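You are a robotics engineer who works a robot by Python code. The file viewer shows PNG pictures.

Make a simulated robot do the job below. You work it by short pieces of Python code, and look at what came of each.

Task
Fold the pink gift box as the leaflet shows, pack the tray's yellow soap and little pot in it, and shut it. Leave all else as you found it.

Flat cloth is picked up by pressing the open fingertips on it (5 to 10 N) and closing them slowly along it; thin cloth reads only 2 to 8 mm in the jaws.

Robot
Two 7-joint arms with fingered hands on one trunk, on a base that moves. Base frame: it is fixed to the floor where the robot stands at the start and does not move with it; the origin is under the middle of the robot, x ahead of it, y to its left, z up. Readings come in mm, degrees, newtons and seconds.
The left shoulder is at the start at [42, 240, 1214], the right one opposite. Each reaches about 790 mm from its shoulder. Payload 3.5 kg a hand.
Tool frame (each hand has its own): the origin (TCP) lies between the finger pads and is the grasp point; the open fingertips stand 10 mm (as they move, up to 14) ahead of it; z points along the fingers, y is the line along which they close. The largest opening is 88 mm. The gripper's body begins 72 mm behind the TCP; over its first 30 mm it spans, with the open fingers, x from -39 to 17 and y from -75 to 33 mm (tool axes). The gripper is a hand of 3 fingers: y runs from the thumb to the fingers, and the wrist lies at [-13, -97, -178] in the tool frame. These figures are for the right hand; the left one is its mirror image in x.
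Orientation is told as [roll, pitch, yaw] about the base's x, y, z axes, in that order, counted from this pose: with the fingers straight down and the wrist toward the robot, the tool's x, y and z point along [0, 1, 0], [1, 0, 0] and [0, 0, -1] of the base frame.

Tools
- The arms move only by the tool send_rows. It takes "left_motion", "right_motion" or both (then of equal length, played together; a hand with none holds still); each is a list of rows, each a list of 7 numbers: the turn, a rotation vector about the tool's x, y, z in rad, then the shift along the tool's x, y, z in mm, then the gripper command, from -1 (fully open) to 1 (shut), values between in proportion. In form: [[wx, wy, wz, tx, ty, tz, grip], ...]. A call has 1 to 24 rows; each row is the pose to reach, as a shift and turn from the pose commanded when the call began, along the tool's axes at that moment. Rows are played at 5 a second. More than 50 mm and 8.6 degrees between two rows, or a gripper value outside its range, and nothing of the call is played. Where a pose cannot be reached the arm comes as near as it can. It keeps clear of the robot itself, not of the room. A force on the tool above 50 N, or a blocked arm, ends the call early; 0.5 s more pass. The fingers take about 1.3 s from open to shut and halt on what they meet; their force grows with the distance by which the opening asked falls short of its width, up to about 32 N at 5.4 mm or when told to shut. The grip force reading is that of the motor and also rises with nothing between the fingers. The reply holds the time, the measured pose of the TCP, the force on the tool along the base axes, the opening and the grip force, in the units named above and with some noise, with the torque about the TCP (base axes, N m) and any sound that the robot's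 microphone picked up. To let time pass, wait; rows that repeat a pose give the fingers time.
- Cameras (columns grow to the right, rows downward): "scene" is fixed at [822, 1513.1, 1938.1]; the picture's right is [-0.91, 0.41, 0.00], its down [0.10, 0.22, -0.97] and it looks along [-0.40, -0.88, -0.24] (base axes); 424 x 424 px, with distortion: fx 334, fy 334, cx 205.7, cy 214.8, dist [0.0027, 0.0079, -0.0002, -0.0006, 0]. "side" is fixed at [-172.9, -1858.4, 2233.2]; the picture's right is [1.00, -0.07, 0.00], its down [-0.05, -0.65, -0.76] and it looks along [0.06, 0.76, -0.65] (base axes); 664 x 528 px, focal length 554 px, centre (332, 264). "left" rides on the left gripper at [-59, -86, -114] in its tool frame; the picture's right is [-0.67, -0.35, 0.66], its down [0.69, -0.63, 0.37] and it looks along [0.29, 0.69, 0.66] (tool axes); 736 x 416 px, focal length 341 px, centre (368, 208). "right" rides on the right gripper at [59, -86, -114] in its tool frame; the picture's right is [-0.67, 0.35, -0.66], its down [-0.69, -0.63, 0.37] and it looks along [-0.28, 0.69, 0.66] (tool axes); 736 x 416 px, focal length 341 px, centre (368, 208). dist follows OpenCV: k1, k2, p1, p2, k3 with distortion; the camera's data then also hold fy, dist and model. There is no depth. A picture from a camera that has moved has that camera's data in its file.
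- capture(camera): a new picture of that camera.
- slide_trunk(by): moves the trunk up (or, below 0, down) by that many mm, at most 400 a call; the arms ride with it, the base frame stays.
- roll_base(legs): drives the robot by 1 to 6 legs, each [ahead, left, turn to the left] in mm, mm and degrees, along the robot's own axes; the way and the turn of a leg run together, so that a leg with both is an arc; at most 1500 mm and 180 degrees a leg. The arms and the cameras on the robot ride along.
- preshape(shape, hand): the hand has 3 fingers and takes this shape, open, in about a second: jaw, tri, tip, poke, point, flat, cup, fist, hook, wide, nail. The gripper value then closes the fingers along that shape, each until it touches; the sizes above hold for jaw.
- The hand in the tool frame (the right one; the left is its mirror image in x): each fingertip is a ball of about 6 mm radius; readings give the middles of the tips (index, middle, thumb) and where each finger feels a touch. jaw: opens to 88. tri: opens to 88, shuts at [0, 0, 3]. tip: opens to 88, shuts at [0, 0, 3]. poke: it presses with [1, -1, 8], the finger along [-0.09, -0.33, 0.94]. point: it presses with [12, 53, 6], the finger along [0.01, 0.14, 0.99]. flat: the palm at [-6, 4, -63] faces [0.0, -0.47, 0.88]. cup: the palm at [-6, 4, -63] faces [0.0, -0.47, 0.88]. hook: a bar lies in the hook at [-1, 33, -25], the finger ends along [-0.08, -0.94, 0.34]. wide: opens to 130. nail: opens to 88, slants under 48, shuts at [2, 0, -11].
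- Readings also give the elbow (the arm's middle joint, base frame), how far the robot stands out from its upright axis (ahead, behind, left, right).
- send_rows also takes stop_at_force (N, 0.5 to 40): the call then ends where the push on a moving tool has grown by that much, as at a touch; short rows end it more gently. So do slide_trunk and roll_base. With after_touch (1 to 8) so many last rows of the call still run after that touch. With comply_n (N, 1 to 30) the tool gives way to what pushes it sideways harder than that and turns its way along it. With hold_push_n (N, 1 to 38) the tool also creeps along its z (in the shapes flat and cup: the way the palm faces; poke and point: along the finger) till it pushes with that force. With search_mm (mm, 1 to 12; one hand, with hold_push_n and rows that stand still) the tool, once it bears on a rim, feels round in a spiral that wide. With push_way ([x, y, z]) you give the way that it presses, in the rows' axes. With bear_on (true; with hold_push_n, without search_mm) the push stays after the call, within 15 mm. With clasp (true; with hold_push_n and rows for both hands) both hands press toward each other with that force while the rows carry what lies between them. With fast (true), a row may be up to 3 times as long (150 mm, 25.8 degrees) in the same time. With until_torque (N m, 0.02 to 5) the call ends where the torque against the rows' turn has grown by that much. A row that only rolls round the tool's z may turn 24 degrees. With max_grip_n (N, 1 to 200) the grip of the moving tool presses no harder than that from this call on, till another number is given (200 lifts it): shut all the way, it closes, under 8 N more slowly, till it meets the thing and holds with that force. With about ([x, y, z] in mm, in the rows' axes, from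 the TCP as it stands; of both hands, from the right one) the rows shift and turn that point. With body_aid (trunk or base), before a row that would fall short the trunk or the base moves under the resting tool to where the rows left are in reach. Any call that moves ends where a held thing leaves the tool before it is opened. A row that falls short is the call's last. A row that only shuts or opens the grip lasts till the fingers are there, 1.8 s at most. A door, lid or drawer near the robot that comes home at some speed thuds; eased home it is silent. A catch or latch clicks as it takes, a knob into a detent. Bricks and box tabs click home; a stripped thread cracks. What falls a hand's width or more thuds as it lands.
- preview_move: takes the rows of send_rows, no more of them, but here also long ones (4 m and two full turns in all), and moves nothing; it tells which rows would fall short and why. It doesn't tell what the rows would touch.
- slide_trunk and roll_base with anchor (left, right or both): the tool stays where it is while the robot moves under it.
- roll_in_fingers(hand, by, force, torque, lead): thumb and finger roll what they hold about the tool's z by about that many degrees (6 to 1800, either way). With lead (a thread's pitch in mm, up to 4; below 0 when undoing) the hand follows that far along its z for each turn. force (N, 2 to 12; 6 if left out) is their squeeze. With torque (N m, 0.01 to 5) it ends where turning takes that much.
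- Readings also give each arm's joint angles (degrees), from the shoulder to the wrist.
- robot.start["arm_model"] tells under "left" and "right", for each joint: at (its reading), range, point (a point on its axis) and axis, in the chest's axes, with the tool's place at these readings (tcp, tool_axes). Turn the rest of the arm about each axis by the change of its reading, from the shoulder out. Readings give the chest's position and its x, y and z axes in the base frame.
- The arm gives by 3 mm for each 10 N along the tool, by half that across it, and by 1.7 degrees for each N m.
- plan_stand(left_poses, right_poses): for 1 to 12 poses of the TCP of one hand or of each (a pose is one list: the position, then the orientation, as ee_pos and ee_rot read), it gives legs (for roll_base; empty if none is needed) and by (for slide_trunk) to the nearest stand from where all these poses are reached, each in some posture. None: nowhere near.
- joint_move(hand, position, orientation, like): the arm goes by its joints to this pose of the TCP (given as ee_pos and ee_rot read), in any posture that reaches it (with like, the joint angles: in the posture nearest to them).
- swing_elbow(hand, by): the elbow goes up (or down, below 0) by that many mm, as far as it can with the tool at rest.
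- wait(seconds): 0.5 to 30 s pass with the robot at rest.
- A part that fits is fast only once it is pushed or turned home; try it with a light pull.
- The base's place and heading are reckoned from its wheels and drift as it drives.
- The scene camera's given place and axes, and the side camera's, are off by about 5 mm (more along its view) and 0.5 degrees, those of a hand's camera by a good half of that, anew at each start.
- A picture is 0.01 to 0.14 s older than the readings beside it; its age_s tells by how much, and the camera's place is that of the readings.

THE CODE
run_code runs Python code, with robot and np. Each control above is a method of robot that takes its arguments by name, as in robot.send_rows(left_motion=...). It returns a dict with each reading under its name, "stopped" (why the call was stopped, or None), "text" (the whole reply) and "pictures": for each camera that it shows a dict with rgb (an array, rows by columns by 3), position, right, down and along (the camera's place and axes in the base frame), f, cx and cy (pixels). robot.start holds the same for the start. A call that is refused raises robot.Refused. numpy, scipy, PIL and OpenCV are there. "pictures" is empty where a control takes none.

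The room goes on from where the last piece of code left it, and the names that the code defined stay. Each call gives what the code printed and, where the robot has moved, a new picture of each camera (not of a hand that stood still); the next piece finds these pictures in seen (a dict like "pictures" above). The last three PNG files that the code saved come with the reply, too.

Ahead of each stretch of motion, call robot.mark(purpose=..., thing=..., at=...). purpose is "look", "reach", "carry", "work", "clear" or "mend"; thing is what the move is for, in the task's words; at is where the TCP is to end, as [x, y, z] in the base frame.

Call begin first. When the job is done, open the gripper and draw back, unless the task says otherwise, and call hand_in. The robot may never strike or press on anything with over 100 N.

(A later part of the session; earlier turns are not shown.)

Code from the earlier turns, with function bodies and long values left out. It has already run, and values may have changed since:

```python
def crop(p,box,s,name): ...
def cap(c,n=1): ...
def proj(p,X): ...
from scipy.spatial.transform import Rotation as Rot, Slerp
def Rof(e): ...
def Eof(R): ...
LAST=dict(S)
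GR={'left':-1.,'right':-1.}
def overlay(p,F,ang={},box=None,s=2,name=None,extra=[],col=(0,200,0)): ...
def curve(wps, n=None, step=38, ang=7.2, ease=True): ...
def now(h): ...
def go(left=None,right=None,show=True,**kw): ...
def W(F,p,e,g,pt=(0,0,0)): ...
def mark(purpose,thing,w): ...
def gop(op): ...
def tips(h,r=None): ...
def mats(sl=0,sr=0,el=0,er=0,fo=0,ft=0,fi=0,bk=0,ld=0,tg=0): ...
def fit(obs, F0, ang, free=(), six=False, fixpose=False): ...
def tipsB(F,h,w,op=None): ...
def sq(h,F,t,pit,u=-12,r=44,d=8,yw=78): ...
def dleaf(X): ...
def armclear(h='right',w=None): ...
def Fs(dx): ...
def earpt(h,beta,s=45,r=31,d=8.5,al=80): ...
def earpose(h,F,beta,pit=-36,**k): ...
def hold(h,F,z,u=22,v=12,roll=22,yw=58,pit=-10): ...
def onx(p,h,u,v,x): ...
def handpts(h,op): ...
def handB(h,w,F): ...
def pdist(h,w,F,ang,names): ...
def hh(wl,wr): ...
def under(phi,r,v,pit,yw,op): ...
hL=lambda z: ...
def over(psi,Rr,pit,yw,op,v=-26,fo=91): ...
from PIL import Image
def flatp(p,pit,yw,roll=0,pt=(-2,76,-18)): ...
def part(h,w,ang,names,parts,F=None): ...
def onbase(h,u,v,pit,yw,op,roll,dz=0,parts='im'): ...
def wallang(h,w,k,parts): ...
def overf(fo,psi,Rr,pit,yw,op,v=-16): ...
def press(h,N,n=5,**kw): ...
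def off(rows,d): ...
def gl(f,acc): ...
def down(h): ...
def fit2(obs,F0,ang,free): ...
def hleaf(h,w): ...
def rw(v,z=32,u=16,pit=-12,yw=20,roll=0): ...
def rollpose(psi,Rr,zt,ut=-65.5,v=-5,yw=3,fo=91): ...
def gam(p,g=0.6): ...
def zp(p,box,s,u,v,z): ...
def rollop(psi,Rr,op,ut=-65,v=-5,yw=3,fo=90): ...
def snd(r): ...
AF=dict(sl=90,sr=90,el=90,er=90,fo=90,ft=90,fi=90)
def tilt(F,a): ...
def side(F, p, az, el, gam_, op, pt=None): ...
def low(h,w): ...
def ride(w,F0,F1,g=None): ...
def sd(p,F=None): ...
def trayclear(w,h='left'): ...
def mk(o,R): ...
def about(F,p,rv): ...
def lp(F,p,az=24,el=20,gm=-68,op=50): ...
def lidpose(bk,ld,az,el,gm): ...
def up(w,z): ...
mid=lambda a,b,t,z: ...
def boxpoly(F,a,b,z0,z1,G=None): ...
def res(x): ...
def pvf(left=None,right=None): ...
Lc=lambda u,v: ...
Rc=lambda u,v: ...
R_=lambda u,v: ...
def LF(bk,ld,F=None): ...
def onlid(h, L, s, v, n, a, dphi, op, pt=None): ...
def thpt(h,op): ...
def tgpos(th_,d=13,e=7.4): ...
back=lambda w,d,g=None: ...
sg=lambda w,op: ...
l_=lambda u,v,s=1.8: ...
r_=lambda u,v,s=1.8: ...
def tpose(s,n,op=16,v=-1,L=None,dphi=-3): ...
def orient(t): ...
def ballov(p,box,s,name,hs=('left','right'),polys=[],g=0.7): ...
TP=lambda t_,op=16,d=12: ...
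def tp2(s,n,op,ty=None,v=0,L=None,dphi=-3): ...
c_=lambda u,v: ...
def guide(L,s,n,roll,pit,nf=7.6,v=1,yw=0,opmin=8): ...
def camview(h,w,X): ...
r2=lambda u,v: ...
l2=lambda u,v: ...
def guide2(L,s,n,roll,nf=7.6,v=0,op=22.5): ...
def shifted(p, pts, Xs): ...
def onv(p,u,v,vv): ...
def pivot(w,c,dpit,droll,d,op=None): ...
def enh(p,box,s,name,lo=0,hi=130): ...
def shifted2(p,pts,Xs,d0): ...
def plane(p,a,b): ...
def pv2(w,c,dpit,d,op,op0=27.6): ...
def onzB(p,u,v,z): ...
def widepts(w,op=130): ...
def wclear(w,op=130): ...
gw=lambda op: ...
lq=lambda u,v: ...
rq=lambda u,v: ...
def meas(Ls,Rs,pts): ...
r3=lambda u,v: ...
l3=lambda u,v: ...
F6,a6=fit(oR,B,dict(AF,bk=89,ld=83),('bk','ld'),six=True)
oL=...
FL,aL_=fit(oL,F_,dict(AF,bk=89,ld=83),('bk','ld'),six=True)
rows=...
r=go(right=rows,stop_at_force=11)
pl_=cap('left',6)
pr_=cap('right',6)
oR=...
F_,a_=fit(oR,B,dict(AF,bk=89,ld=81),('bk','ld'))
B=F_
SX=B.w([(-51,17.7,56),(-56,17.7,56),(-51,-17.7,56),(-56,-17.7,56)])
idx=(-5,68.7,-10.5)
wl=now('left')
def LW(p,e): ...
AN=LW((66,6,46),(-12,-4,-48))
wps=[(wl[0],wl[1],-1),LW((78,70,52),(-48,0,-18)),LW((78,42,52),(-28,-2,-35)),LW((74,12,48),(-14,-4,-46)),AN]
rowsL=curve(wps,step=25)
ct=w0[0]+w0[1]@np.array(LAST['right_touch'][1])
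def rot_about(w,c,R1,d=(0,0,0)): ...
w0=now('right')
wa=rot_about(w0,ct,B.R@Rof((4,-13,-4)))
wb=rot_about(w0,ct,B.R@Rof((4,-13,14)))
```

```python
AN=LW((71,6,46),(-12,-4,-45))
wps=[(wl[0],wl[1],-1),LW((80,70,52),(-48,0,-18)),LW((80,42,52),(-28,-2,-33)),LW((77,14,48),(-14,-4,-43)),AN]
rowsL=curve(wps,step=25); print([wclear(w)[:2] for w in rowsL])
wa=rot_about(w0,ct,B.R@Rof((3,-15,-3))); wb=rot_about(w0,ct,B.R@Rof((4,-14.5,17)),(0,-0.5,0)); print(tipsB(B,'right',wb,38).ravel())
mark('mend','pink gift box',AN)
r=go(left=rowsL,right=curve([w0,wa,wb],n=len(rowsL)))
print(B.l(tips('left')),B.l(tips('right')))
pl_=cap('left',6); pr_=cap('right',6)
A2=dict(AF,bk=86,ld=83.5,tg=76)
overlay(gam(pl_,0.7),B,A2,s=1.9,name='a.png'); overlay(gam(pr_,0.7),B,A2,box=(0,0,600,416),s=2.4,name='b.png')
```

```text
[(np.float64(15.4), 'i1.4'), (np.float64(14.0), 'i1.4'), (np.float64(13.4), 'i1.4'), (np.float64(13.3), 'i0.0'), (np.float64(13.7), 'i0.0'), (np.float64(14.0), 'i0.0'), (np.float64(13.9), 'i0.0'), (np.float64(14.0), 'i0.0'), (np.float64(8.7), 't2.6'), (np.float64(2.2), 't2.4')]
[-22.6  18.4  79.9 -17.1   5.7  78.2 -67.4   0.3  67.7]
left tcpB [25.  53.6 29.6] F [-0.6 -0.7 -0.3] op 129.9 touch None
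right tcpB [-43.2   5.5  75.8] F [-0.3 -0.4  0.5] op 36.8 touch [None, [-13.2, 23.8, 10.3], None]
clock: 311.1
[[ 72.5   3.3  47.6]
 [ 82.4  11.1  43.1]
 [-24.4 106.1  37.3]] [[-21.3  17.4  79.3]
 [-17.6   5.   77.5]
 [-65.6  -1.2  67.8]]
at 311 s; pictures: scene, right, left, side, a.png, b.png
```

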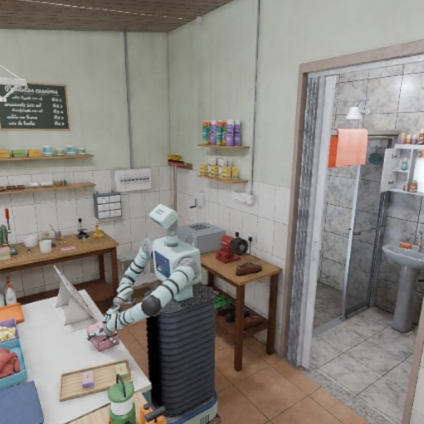

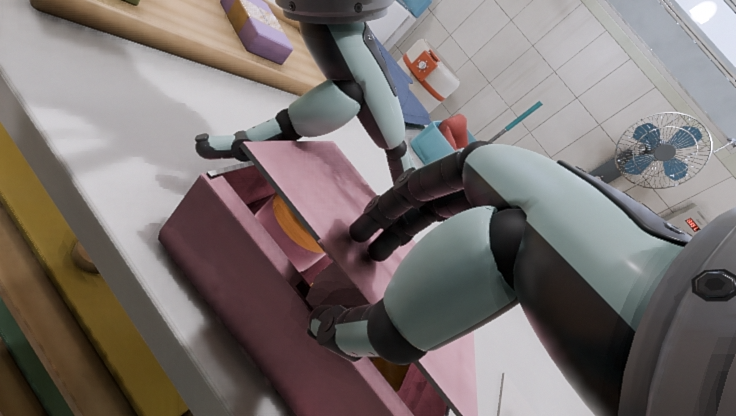

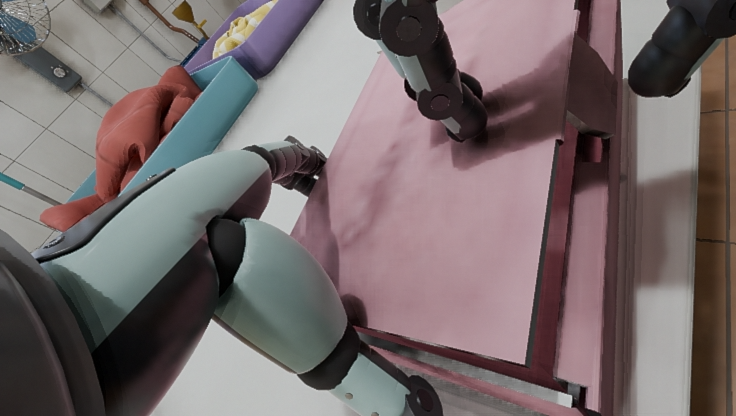

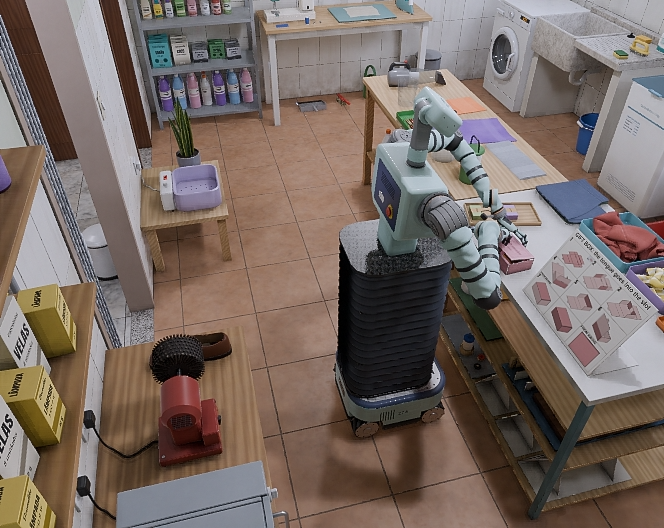

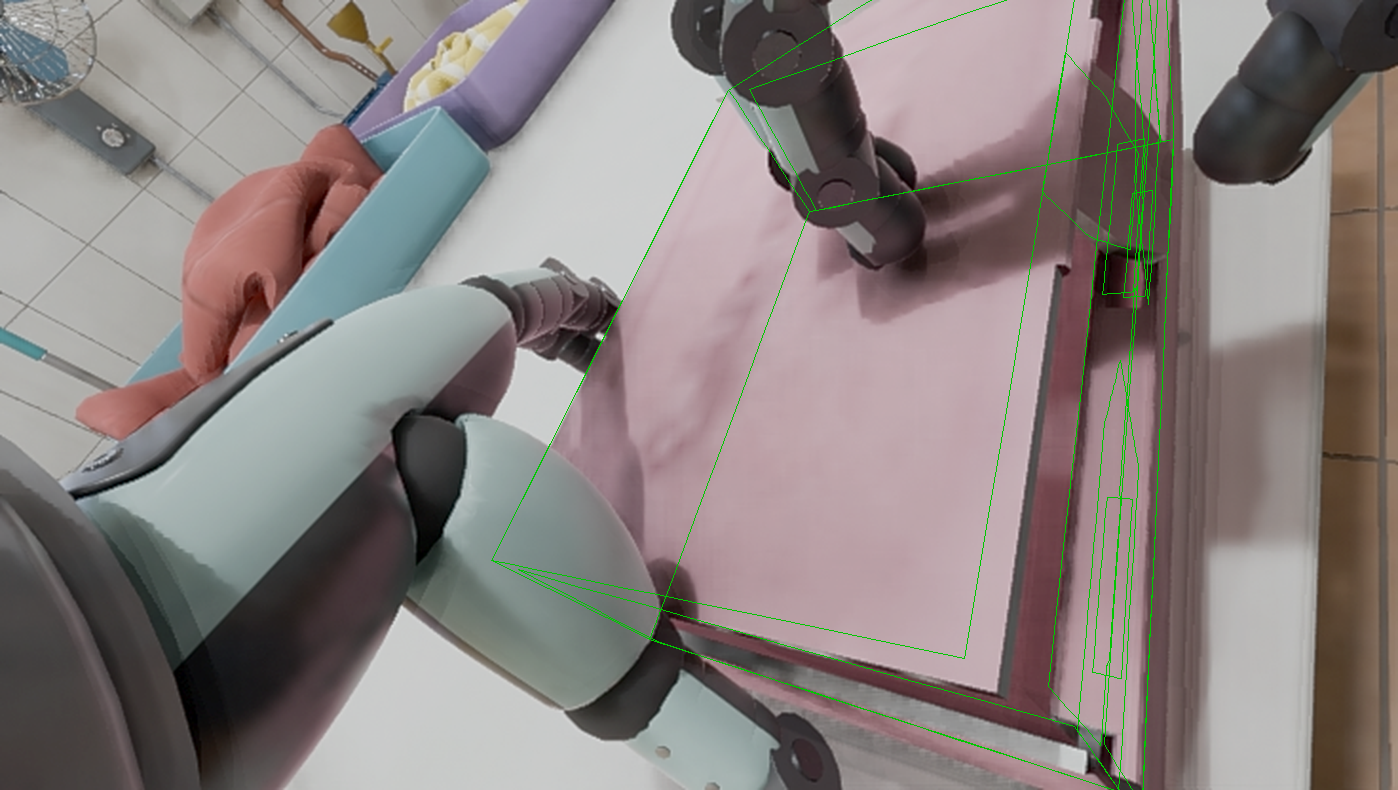

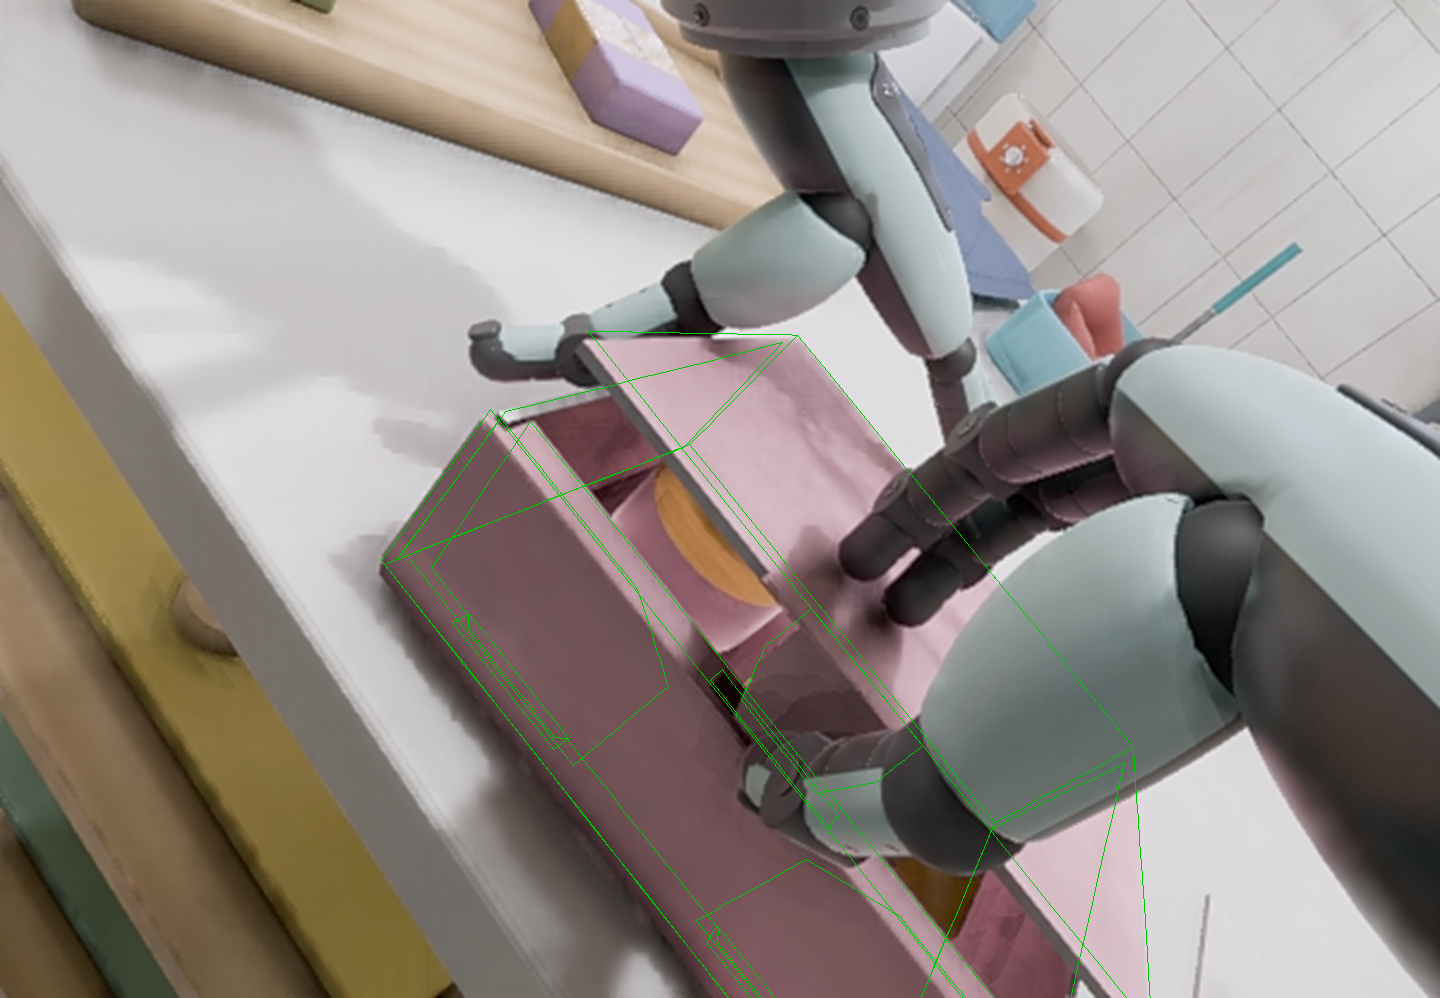

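```python
enh(pl_,(550,50,680,175),9,'a.png',0,170); enh(pr_,(280,235,380,335),11,'b.png',0,190)
```

```text
at 311 s; pictures: a.png, b.png
```

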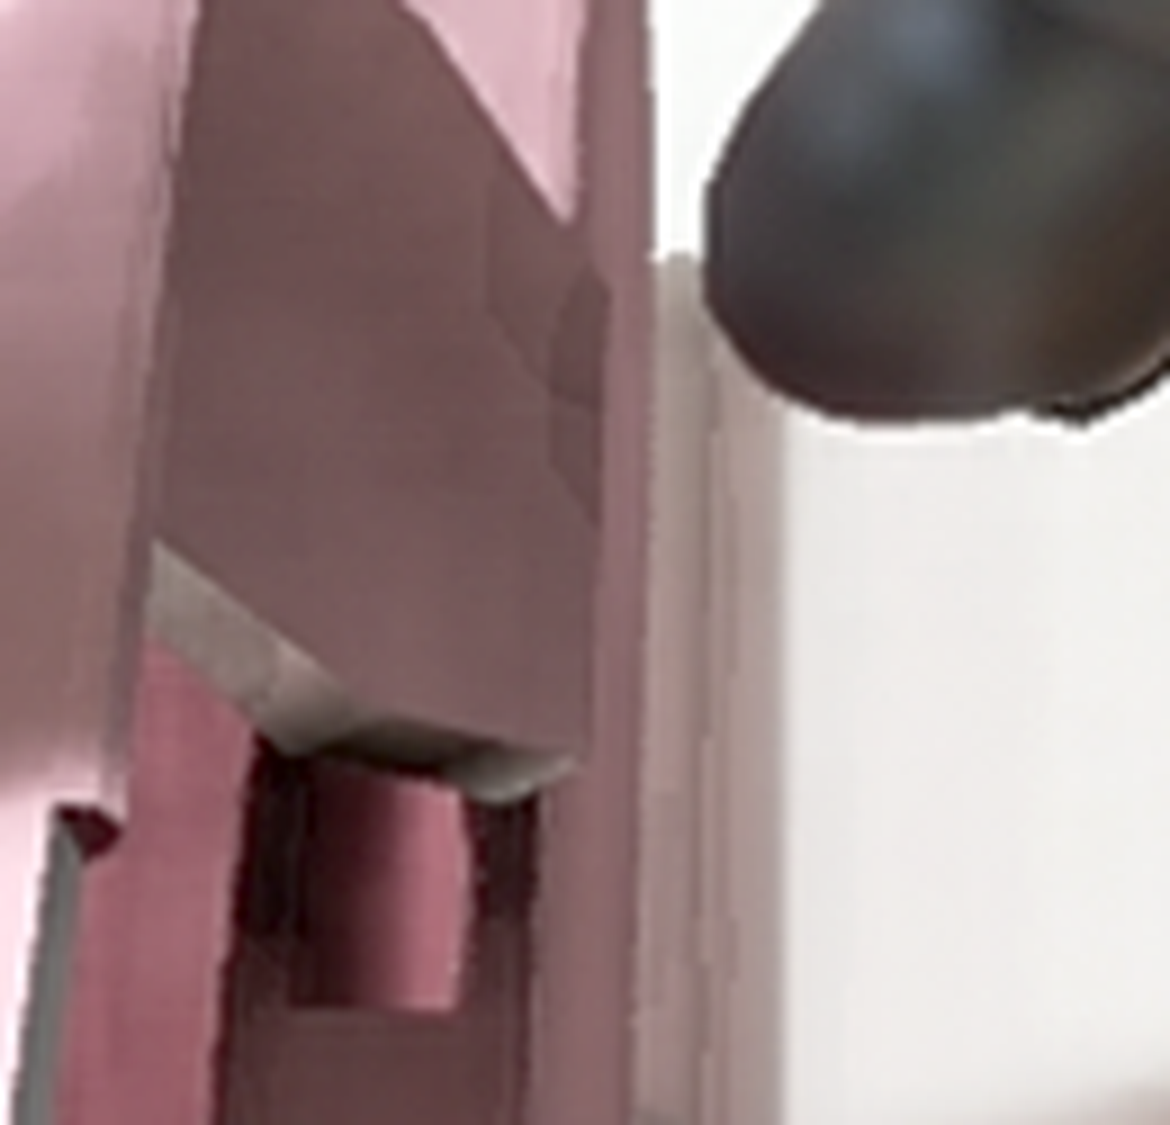

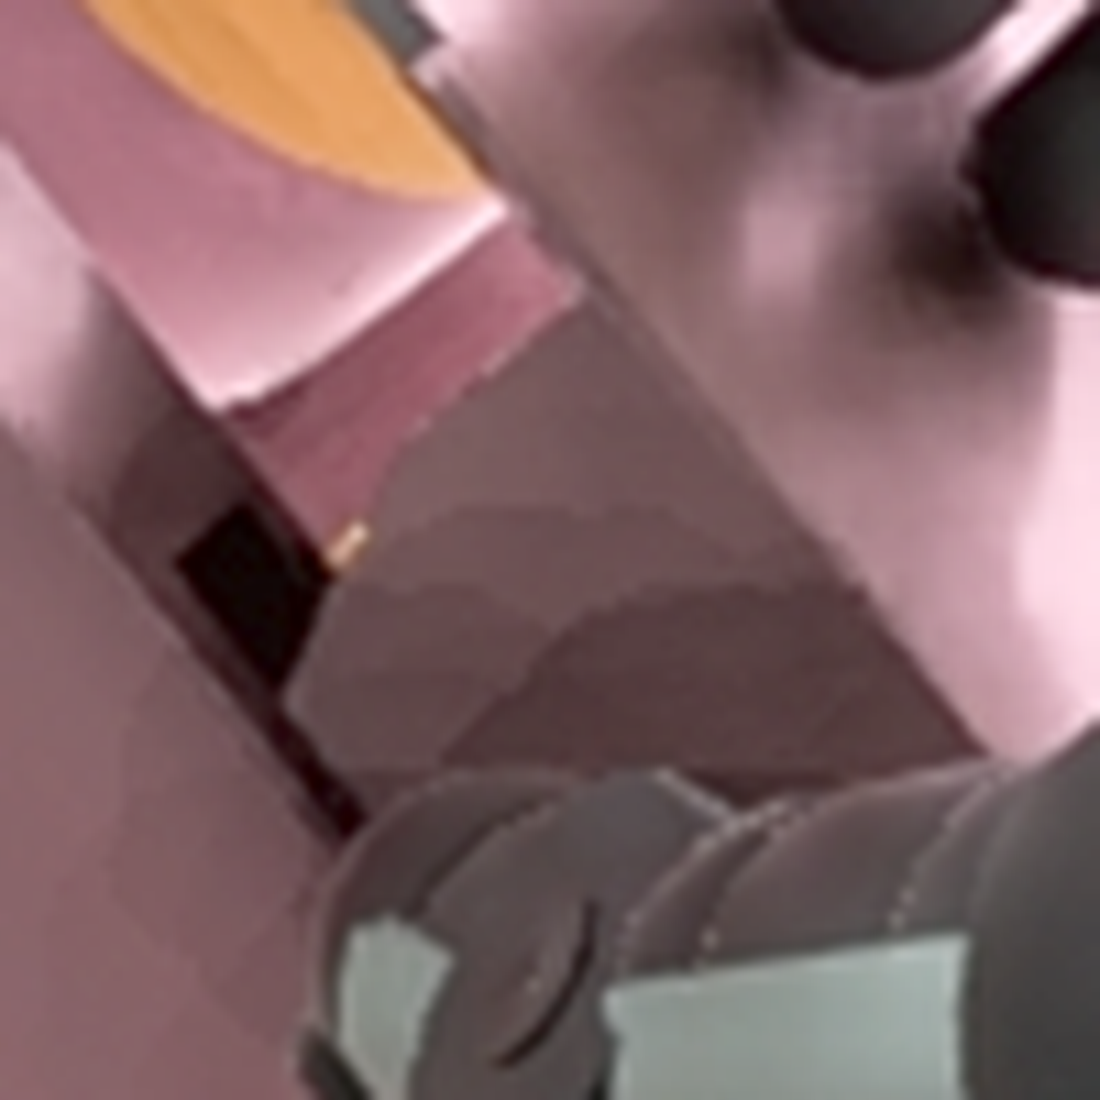

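```python
lq=lambda u,v:(pl_,550+u/9-.5,50+v/9-.5); rq=lambda u,v:(pr_,280+u/11-.5,235+v/11-.5)
pL,pR=meas([(287,1005),(452,1012)],[(242,500),(177,560)],[('tipL',(588,755),(280,705)),('root',(158,540),(585,305)),('corner',(365,715),(392,465))])
print('inner',onv(pL,*lq(500,803)[1:],10.4),'outer',onv(pL,*lq(588,755)[1:],10.4),B.l(pL['position']))
for x in((215,1100),(527,1100),(545,850)): print(onzB(pL,*lq(*x)[1:],56))
print('thumb inner edge',onv(pL,*lq(703,240)[1:],-1))
```

```text
shift [0.2 0.9 5.3] 0.28161358008232185
shift [-0.   0.7  1.5] 0.05995274468640588
tipL [-59.6  10.7  59.5] [0.2, 0.2]
root [-49.7  15.2  75.8] [0.3, 0.3]
corner [-54.4  15.1  67. ] [0.3, 0.3]
inner [-57.   10.4  57.5] outer [-59.5  10.4  59.4] [-65.8  96.6 151.9]
[-49.3  21.3  56. ]
[-58.1  22.   56. ]
[-58.2  11.4  56. ]
thumb inner edge [-62.5  -1.   70.1]
at 311 s; pictures: none, as the robot has not moved
```

```python
wl=now('left'); ci=tips('left')[0]
L1=rot_about(wl,ci,wl[1]@Rot.from_rotvec([np.radians(0),0,0]).as_matrix(),(-8,0,0))
L1=rot_about(wl,ci,B.R@Rof((-12,0,-45)),(-8,0,1.5)); print(wclear(L1),B.l(L1[0]+L1[1]@[1.6,-69.4,-10.8]))
w0=now('right'); R1=(w0[0]+B.R@[6.2,0,-1.0],w0[1],w0[2])
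mark('work','tongue of the lid',R1)
r=go(left=[mid(wl,L1,0.4,0),mid(wl,L1,0.8,0),L1,L1],right=[mid(w0,R1,0.2,0.2),mid(w0,R1,0.5,0.2),mid(w0,R1,0.8,0),R1])
print(B.l(tips('left')),B.l(tips('right')))
pl_=cap('left',6); pr_=cap('right',6)
enh(pl_,(530,50,660,175),9,'a.png',0,170); enh(pr_,(280,235,380,335),11,'b.png',0,190)
```

```text
(np.float64(-3.4), 'i0.0', 'right', 41, 'low', 39) [-29.9 106.4  46.3]
left tcpB [16.4 55.2 35.6] F [ 1.6  0.4 -1.1] op 130.2 touch [[-7.6, 64.7, -19.3], None, None]
right tcpB [-38.7   5.7  73.6] F [0.3 1.1 0.3] op 36.9 touch [None, None, [-2.1, -20.2, 4.7]]
clock: 312.4
[[ 64.5   3.6  49. ]
 [ 74.1  11.7  43.7]
 [-32.  107.5  48.7]] [[-16.7  17.7  77.1]
 [-12.5   4.2  76.2]
 [-60.9  -0.7  64.1]]
at 312 s; pictures: scene, right, left, side, a.png, b.png
```

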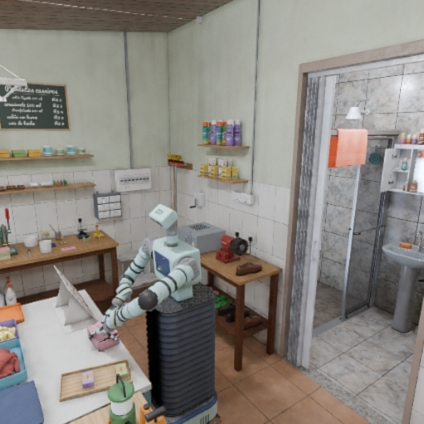

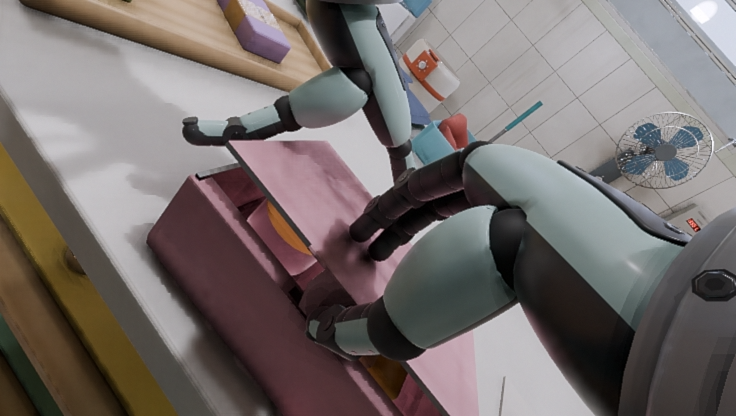

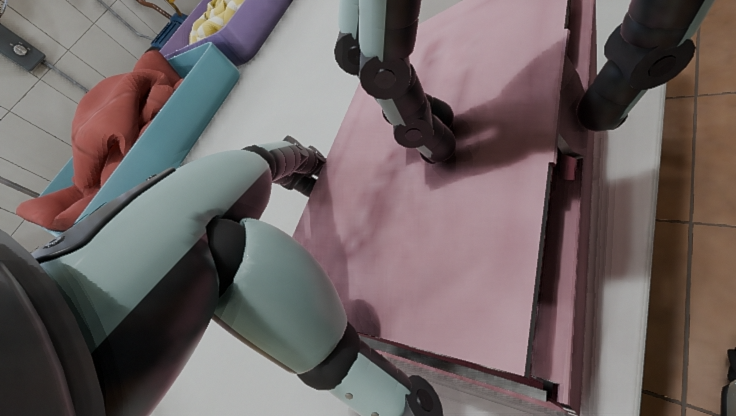

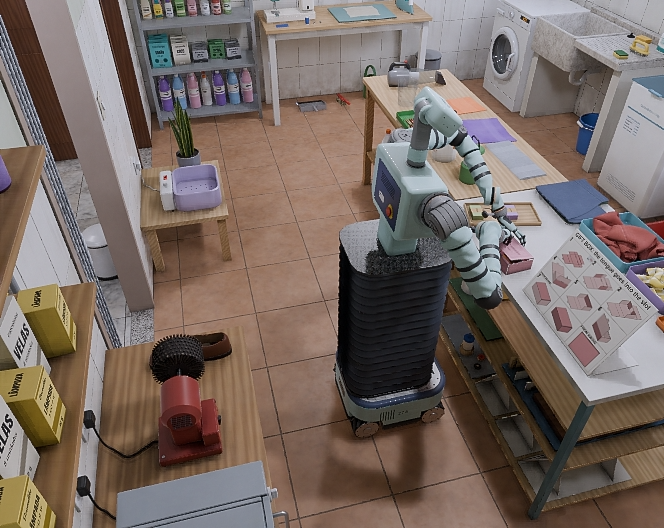

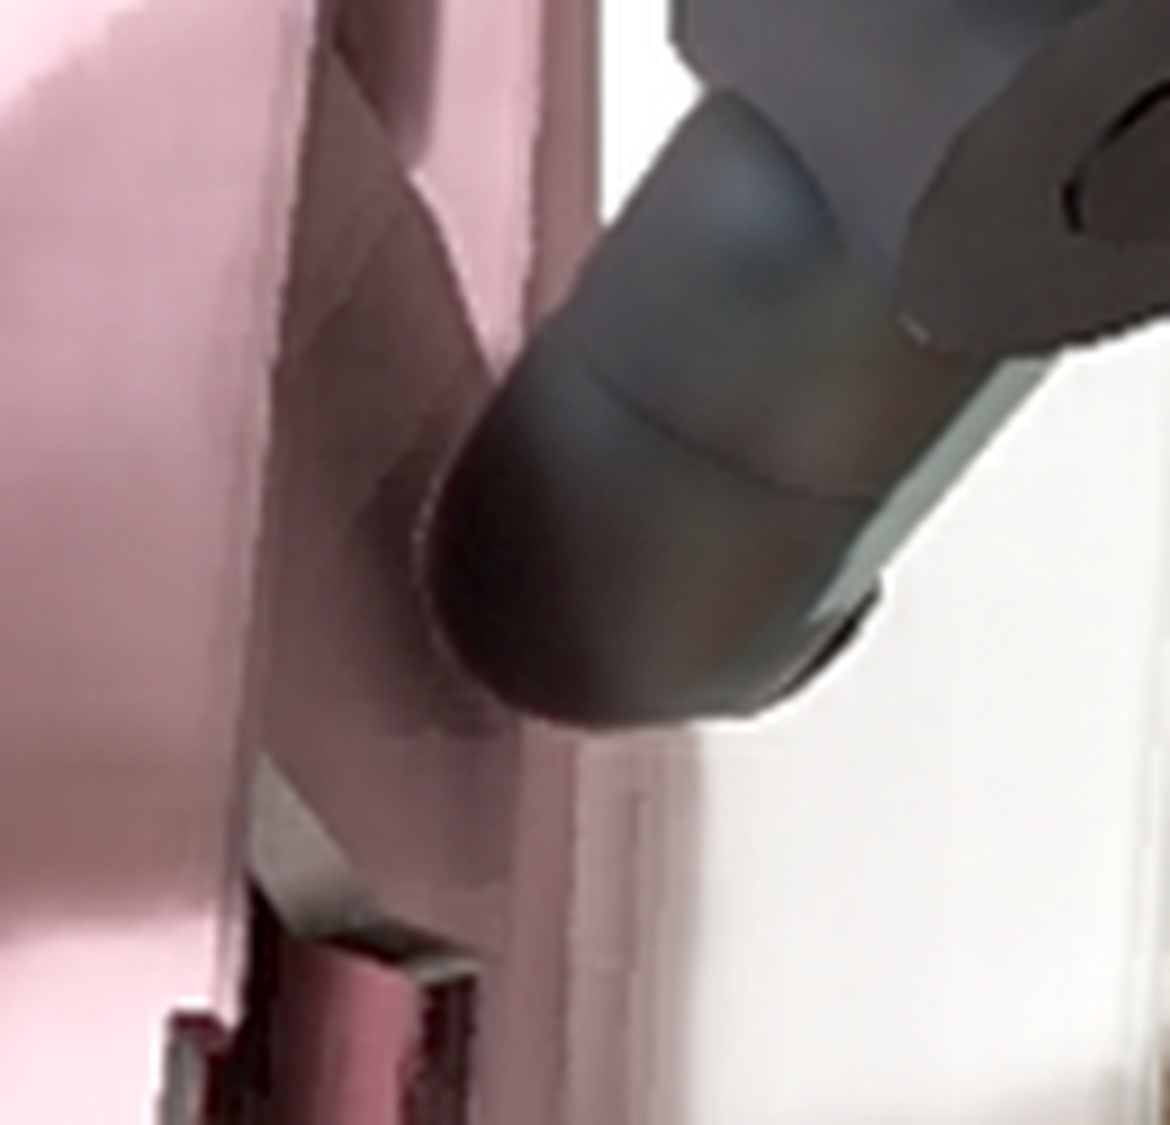

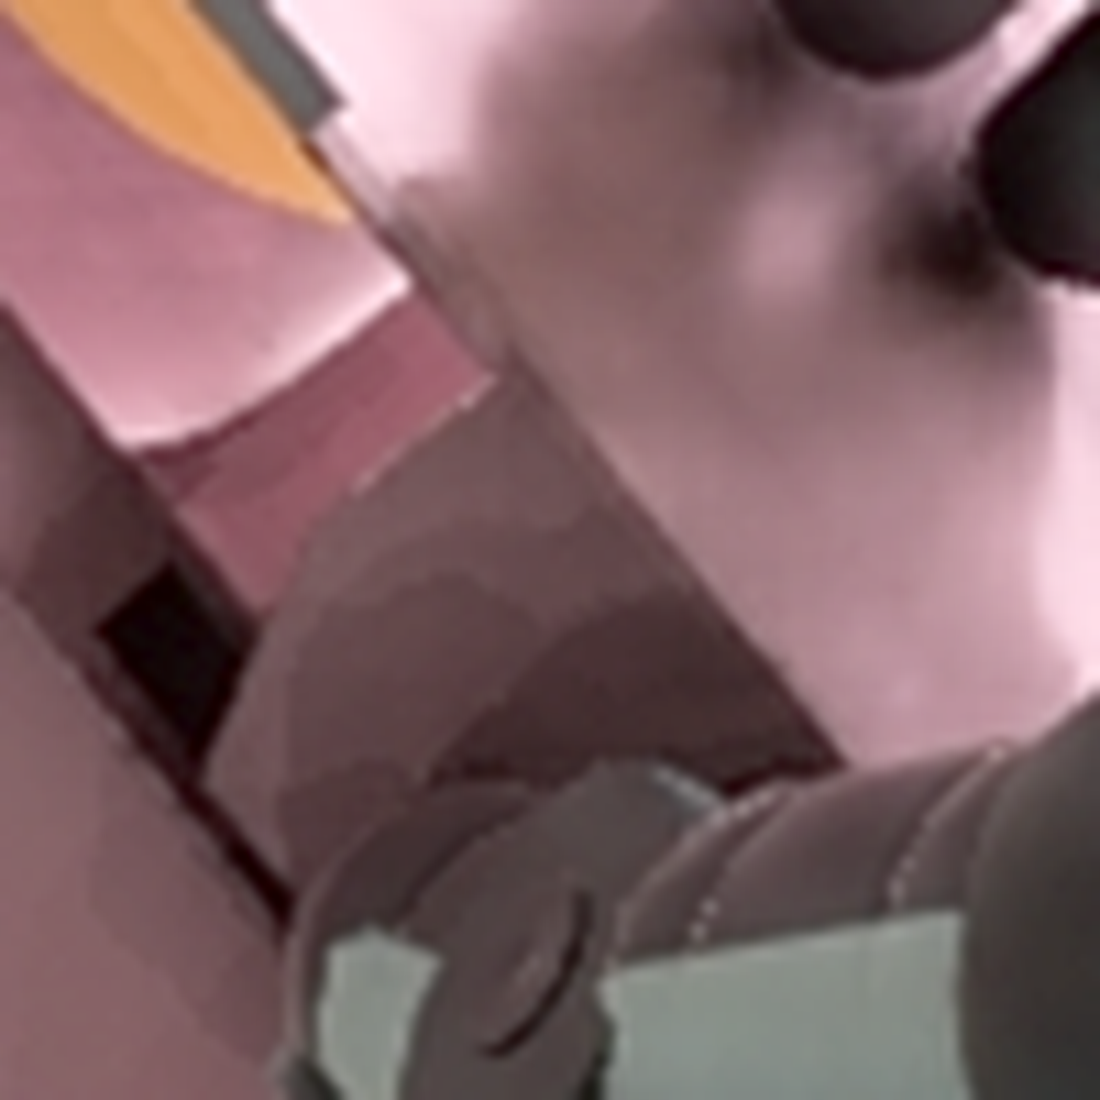

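```python
pl_=cap('left',6); pr_=cap('right',6)
enh(pl_,(530,50,680,200),6,'l.png',0,200)
Image.fromarray(pr_['rgb']).resize((1472,832),Image.LANCZOS).save('r.png')
Image.fromarray(pl_['rgb']).resize((1472,832),Image.LANCZOS).save('l2.png')
print([B.l(x) for x in SX])
```

```text
[array([-51. ,  17.7,  56. ]), array([-56. ,  17.7,  56. ]), array([-51. , -17.7,  56. ]), array([-56. , -17.7,  56. ])]
at 312 s; pictures: l.png, r.png, l2.png
```

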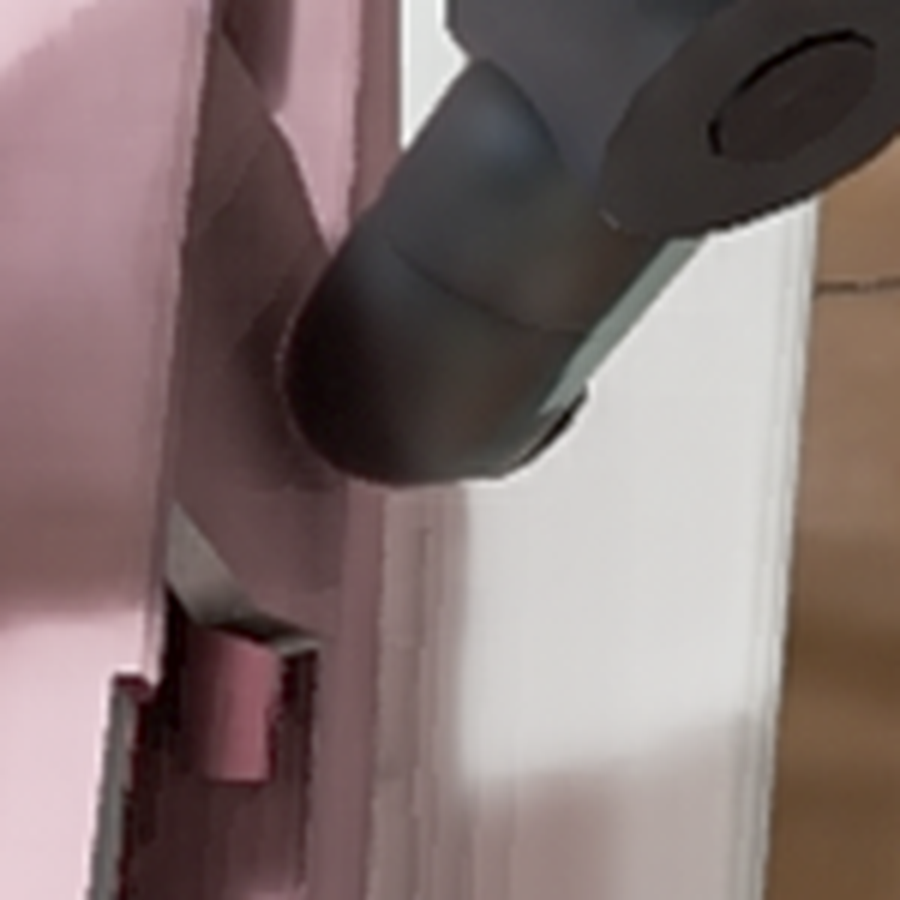

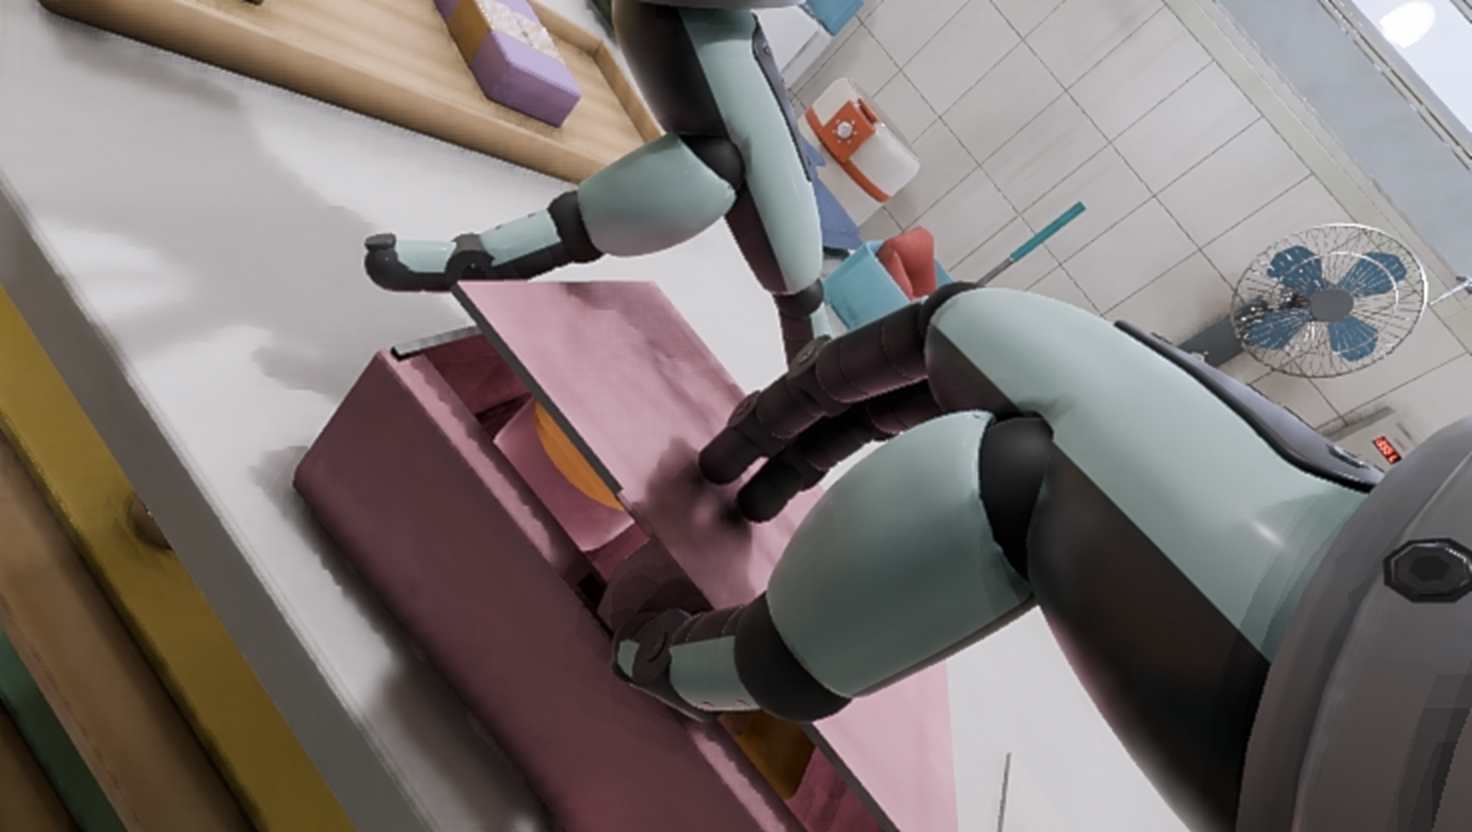

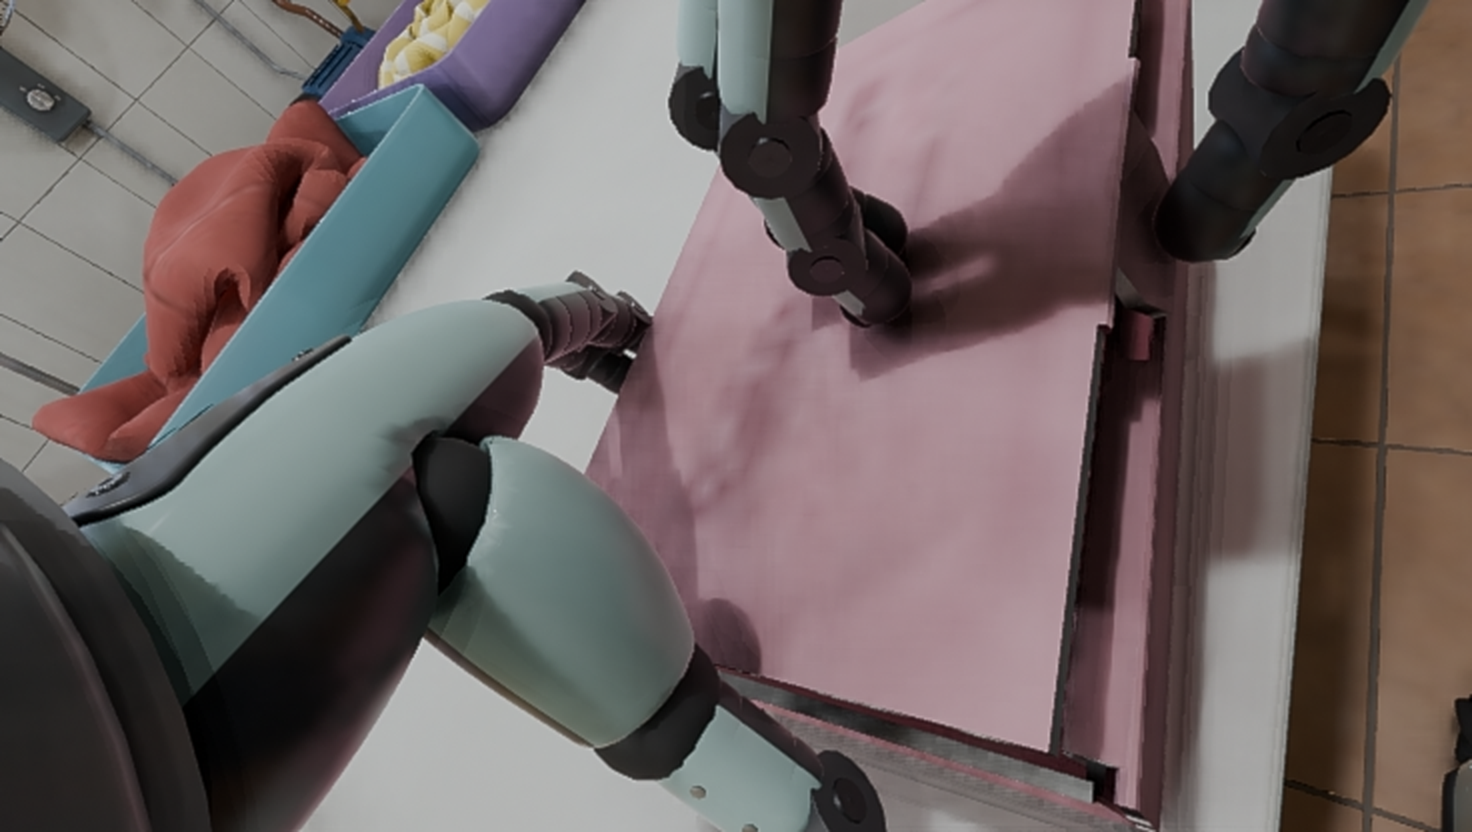

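```python
enh(pl_,(540,120,620,220),10,'l.png',0,130)
enh(pr_,(270,230,370,330),10,'r.png',0,130)
lq=lambda x,y:(pl_,540+x/10,120+y/10)
rq=lambda x,y:(pr_,270+x/10,230+y/10)
print((proj(pl_,np.array(SX))-[540,120])*10)
print((proj(pr_,np.array(SX))-[270,230])*10)
print(B.l(pl_['position']),B.l(pr_['position']))
```

```text
[[  83.8  509.2]
 [ 257.4  503.4]
 [ 184.2 -275.7]
 [ 340.8 -299.5]]
[[ 274.3  514. ]
 [ 207.7  570.3]
 [ 781.8 1145.4]
 [ 730.2 1221.1]]
[-69.3  90.9 159.7] [-160.5   20.   167.4]
at 312 s; pictures: l.png, r.png
```

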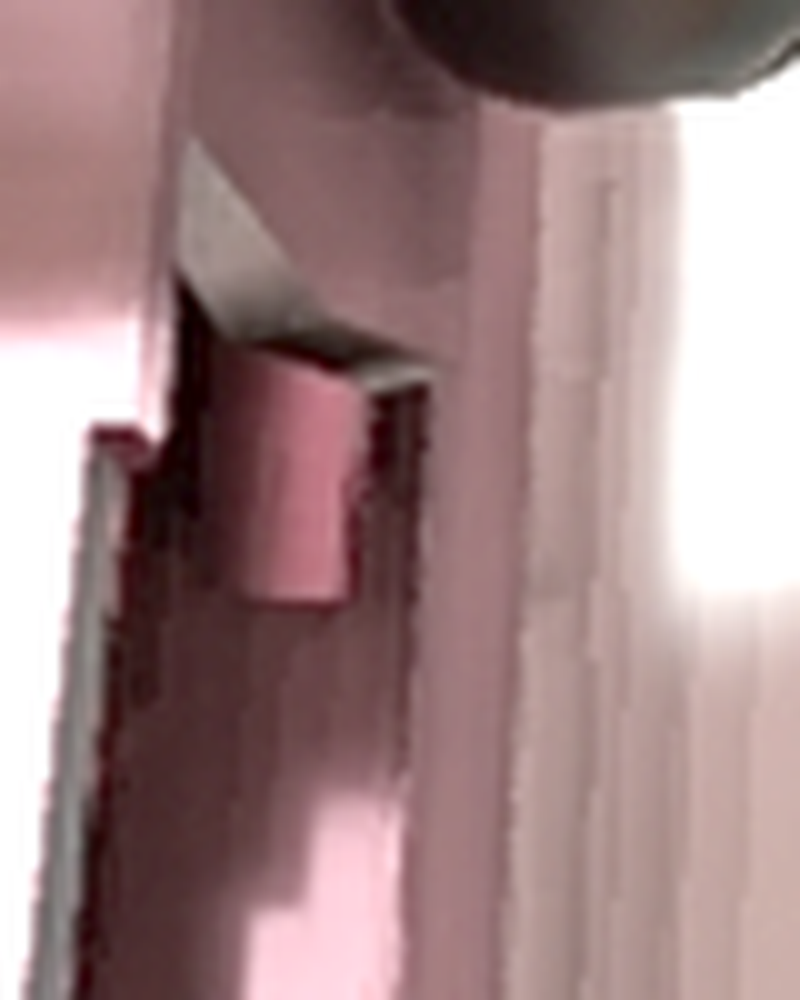

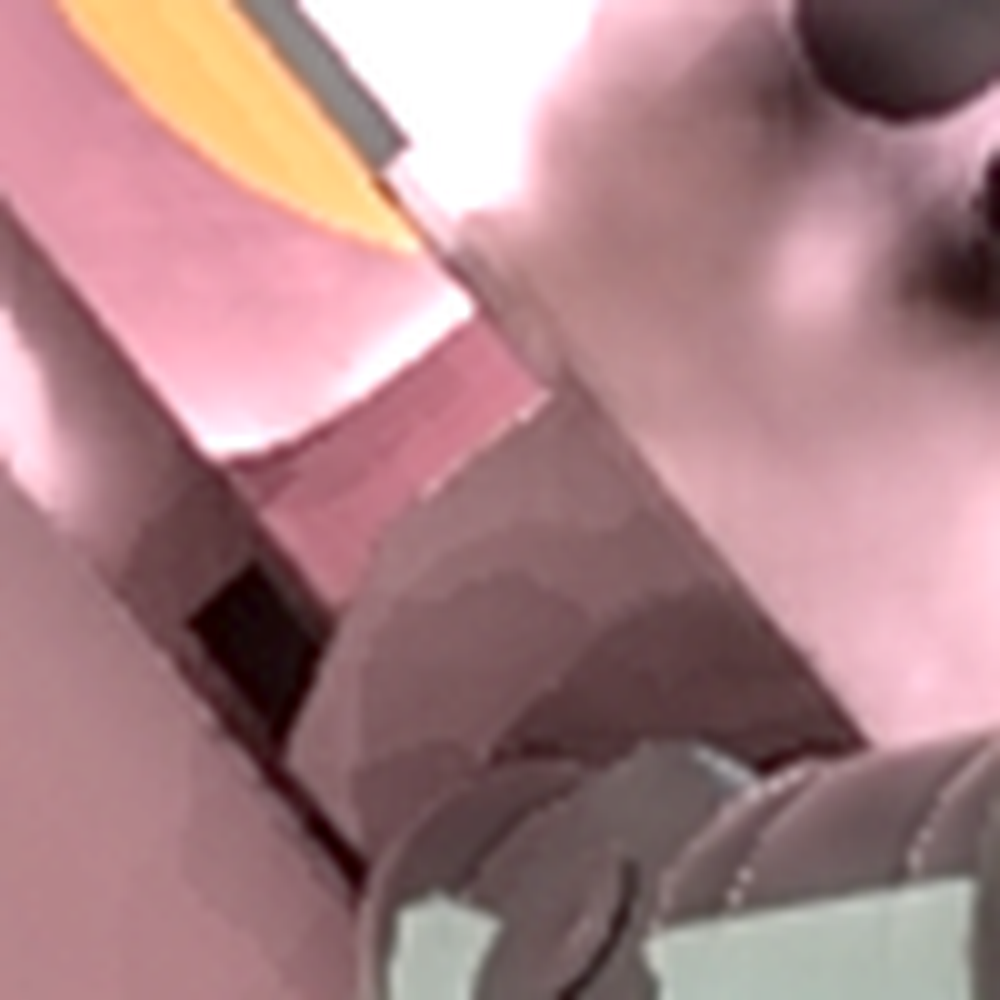

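```python
pL,pR=meas([(190,600),(350,600)],[(255,560),(188,625)],[('tip outer',(462,362),(285,762)),('knee',(320,315),(420,495)),('root',(190,135),(555,390)),('lid notch',(90,428),(410,145))])
print(tipsB(B,'right',now('right')))
print(onv(pL,*lq(462,362)[1:],10.4),onv(pL,*lq(365,392)[1:],10.4))
```

```text
shift [2.3 0.8 6.8] 0.13428569003199442
shift [ 2.7  1.1 -0.1] 0.12830083535356707
tip outer [-58.9  10.6  58.9] [0.3, 0.3]
knee [-55.6  16.1  69.8] [0.4, 0.4]
root [-53.   15.6  77.2] [0.3, 0.3]
lid notch [-51.5  26.8  78. ] [0.3, 0.3]
[[-17.8  17.2  77.2]
 [-12.3   4.6  75.4]
 [-60.7  -0.4  65.5]]
[-58.7  10.4  59. ] [-55.9  10.4  57.6]
at 312 s; pictures: none, as the robot has not moved
```

```python
w=now('right'); c=B.w((-15,10,70))
w1=pivot(w,c,0,0,(1.2,0,-1.0)); w2=pivot(w,c,0,0,(1.3,0,-2.8))
mark('work','pink gift box tongue',w2)
r=go(right=[w1,mid(w1,w2,.5,0),w2,w2,w2,w2])
print(np.array(r['right_mean force'])@B.R, tipsB(B,'right',now('right')))
pl_=cap('left',6); pr_=cap('right',6)
enh(pl_,(540,120,620,220),10,'l.png',0,130)
enh(pr_,(270,230,370,330),10,'r.png',0,130)
```

```text
left tcpB [16.4 55.2 35.8] F [1.7 0.5 0.6] op 129.7 touch [[-9.4, 64.2, -18.8], None, None]
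right tcpB [-36.6   6.   72.9] F [ 0.3 -1.2  1.7] op 37.0 touch [None, [-12.5, 22.1, 9.7], [-2.3, -19.7, 4.1]]
clock: 313.8
[-0.8 -0.8  2.1] [[-15.8  17.5  76.5]
 [-10.3   4.9  74.8]
 [-58.6  -0.   64.7]]
at 314 s; pictures: scene, side, l.png, r.png
```

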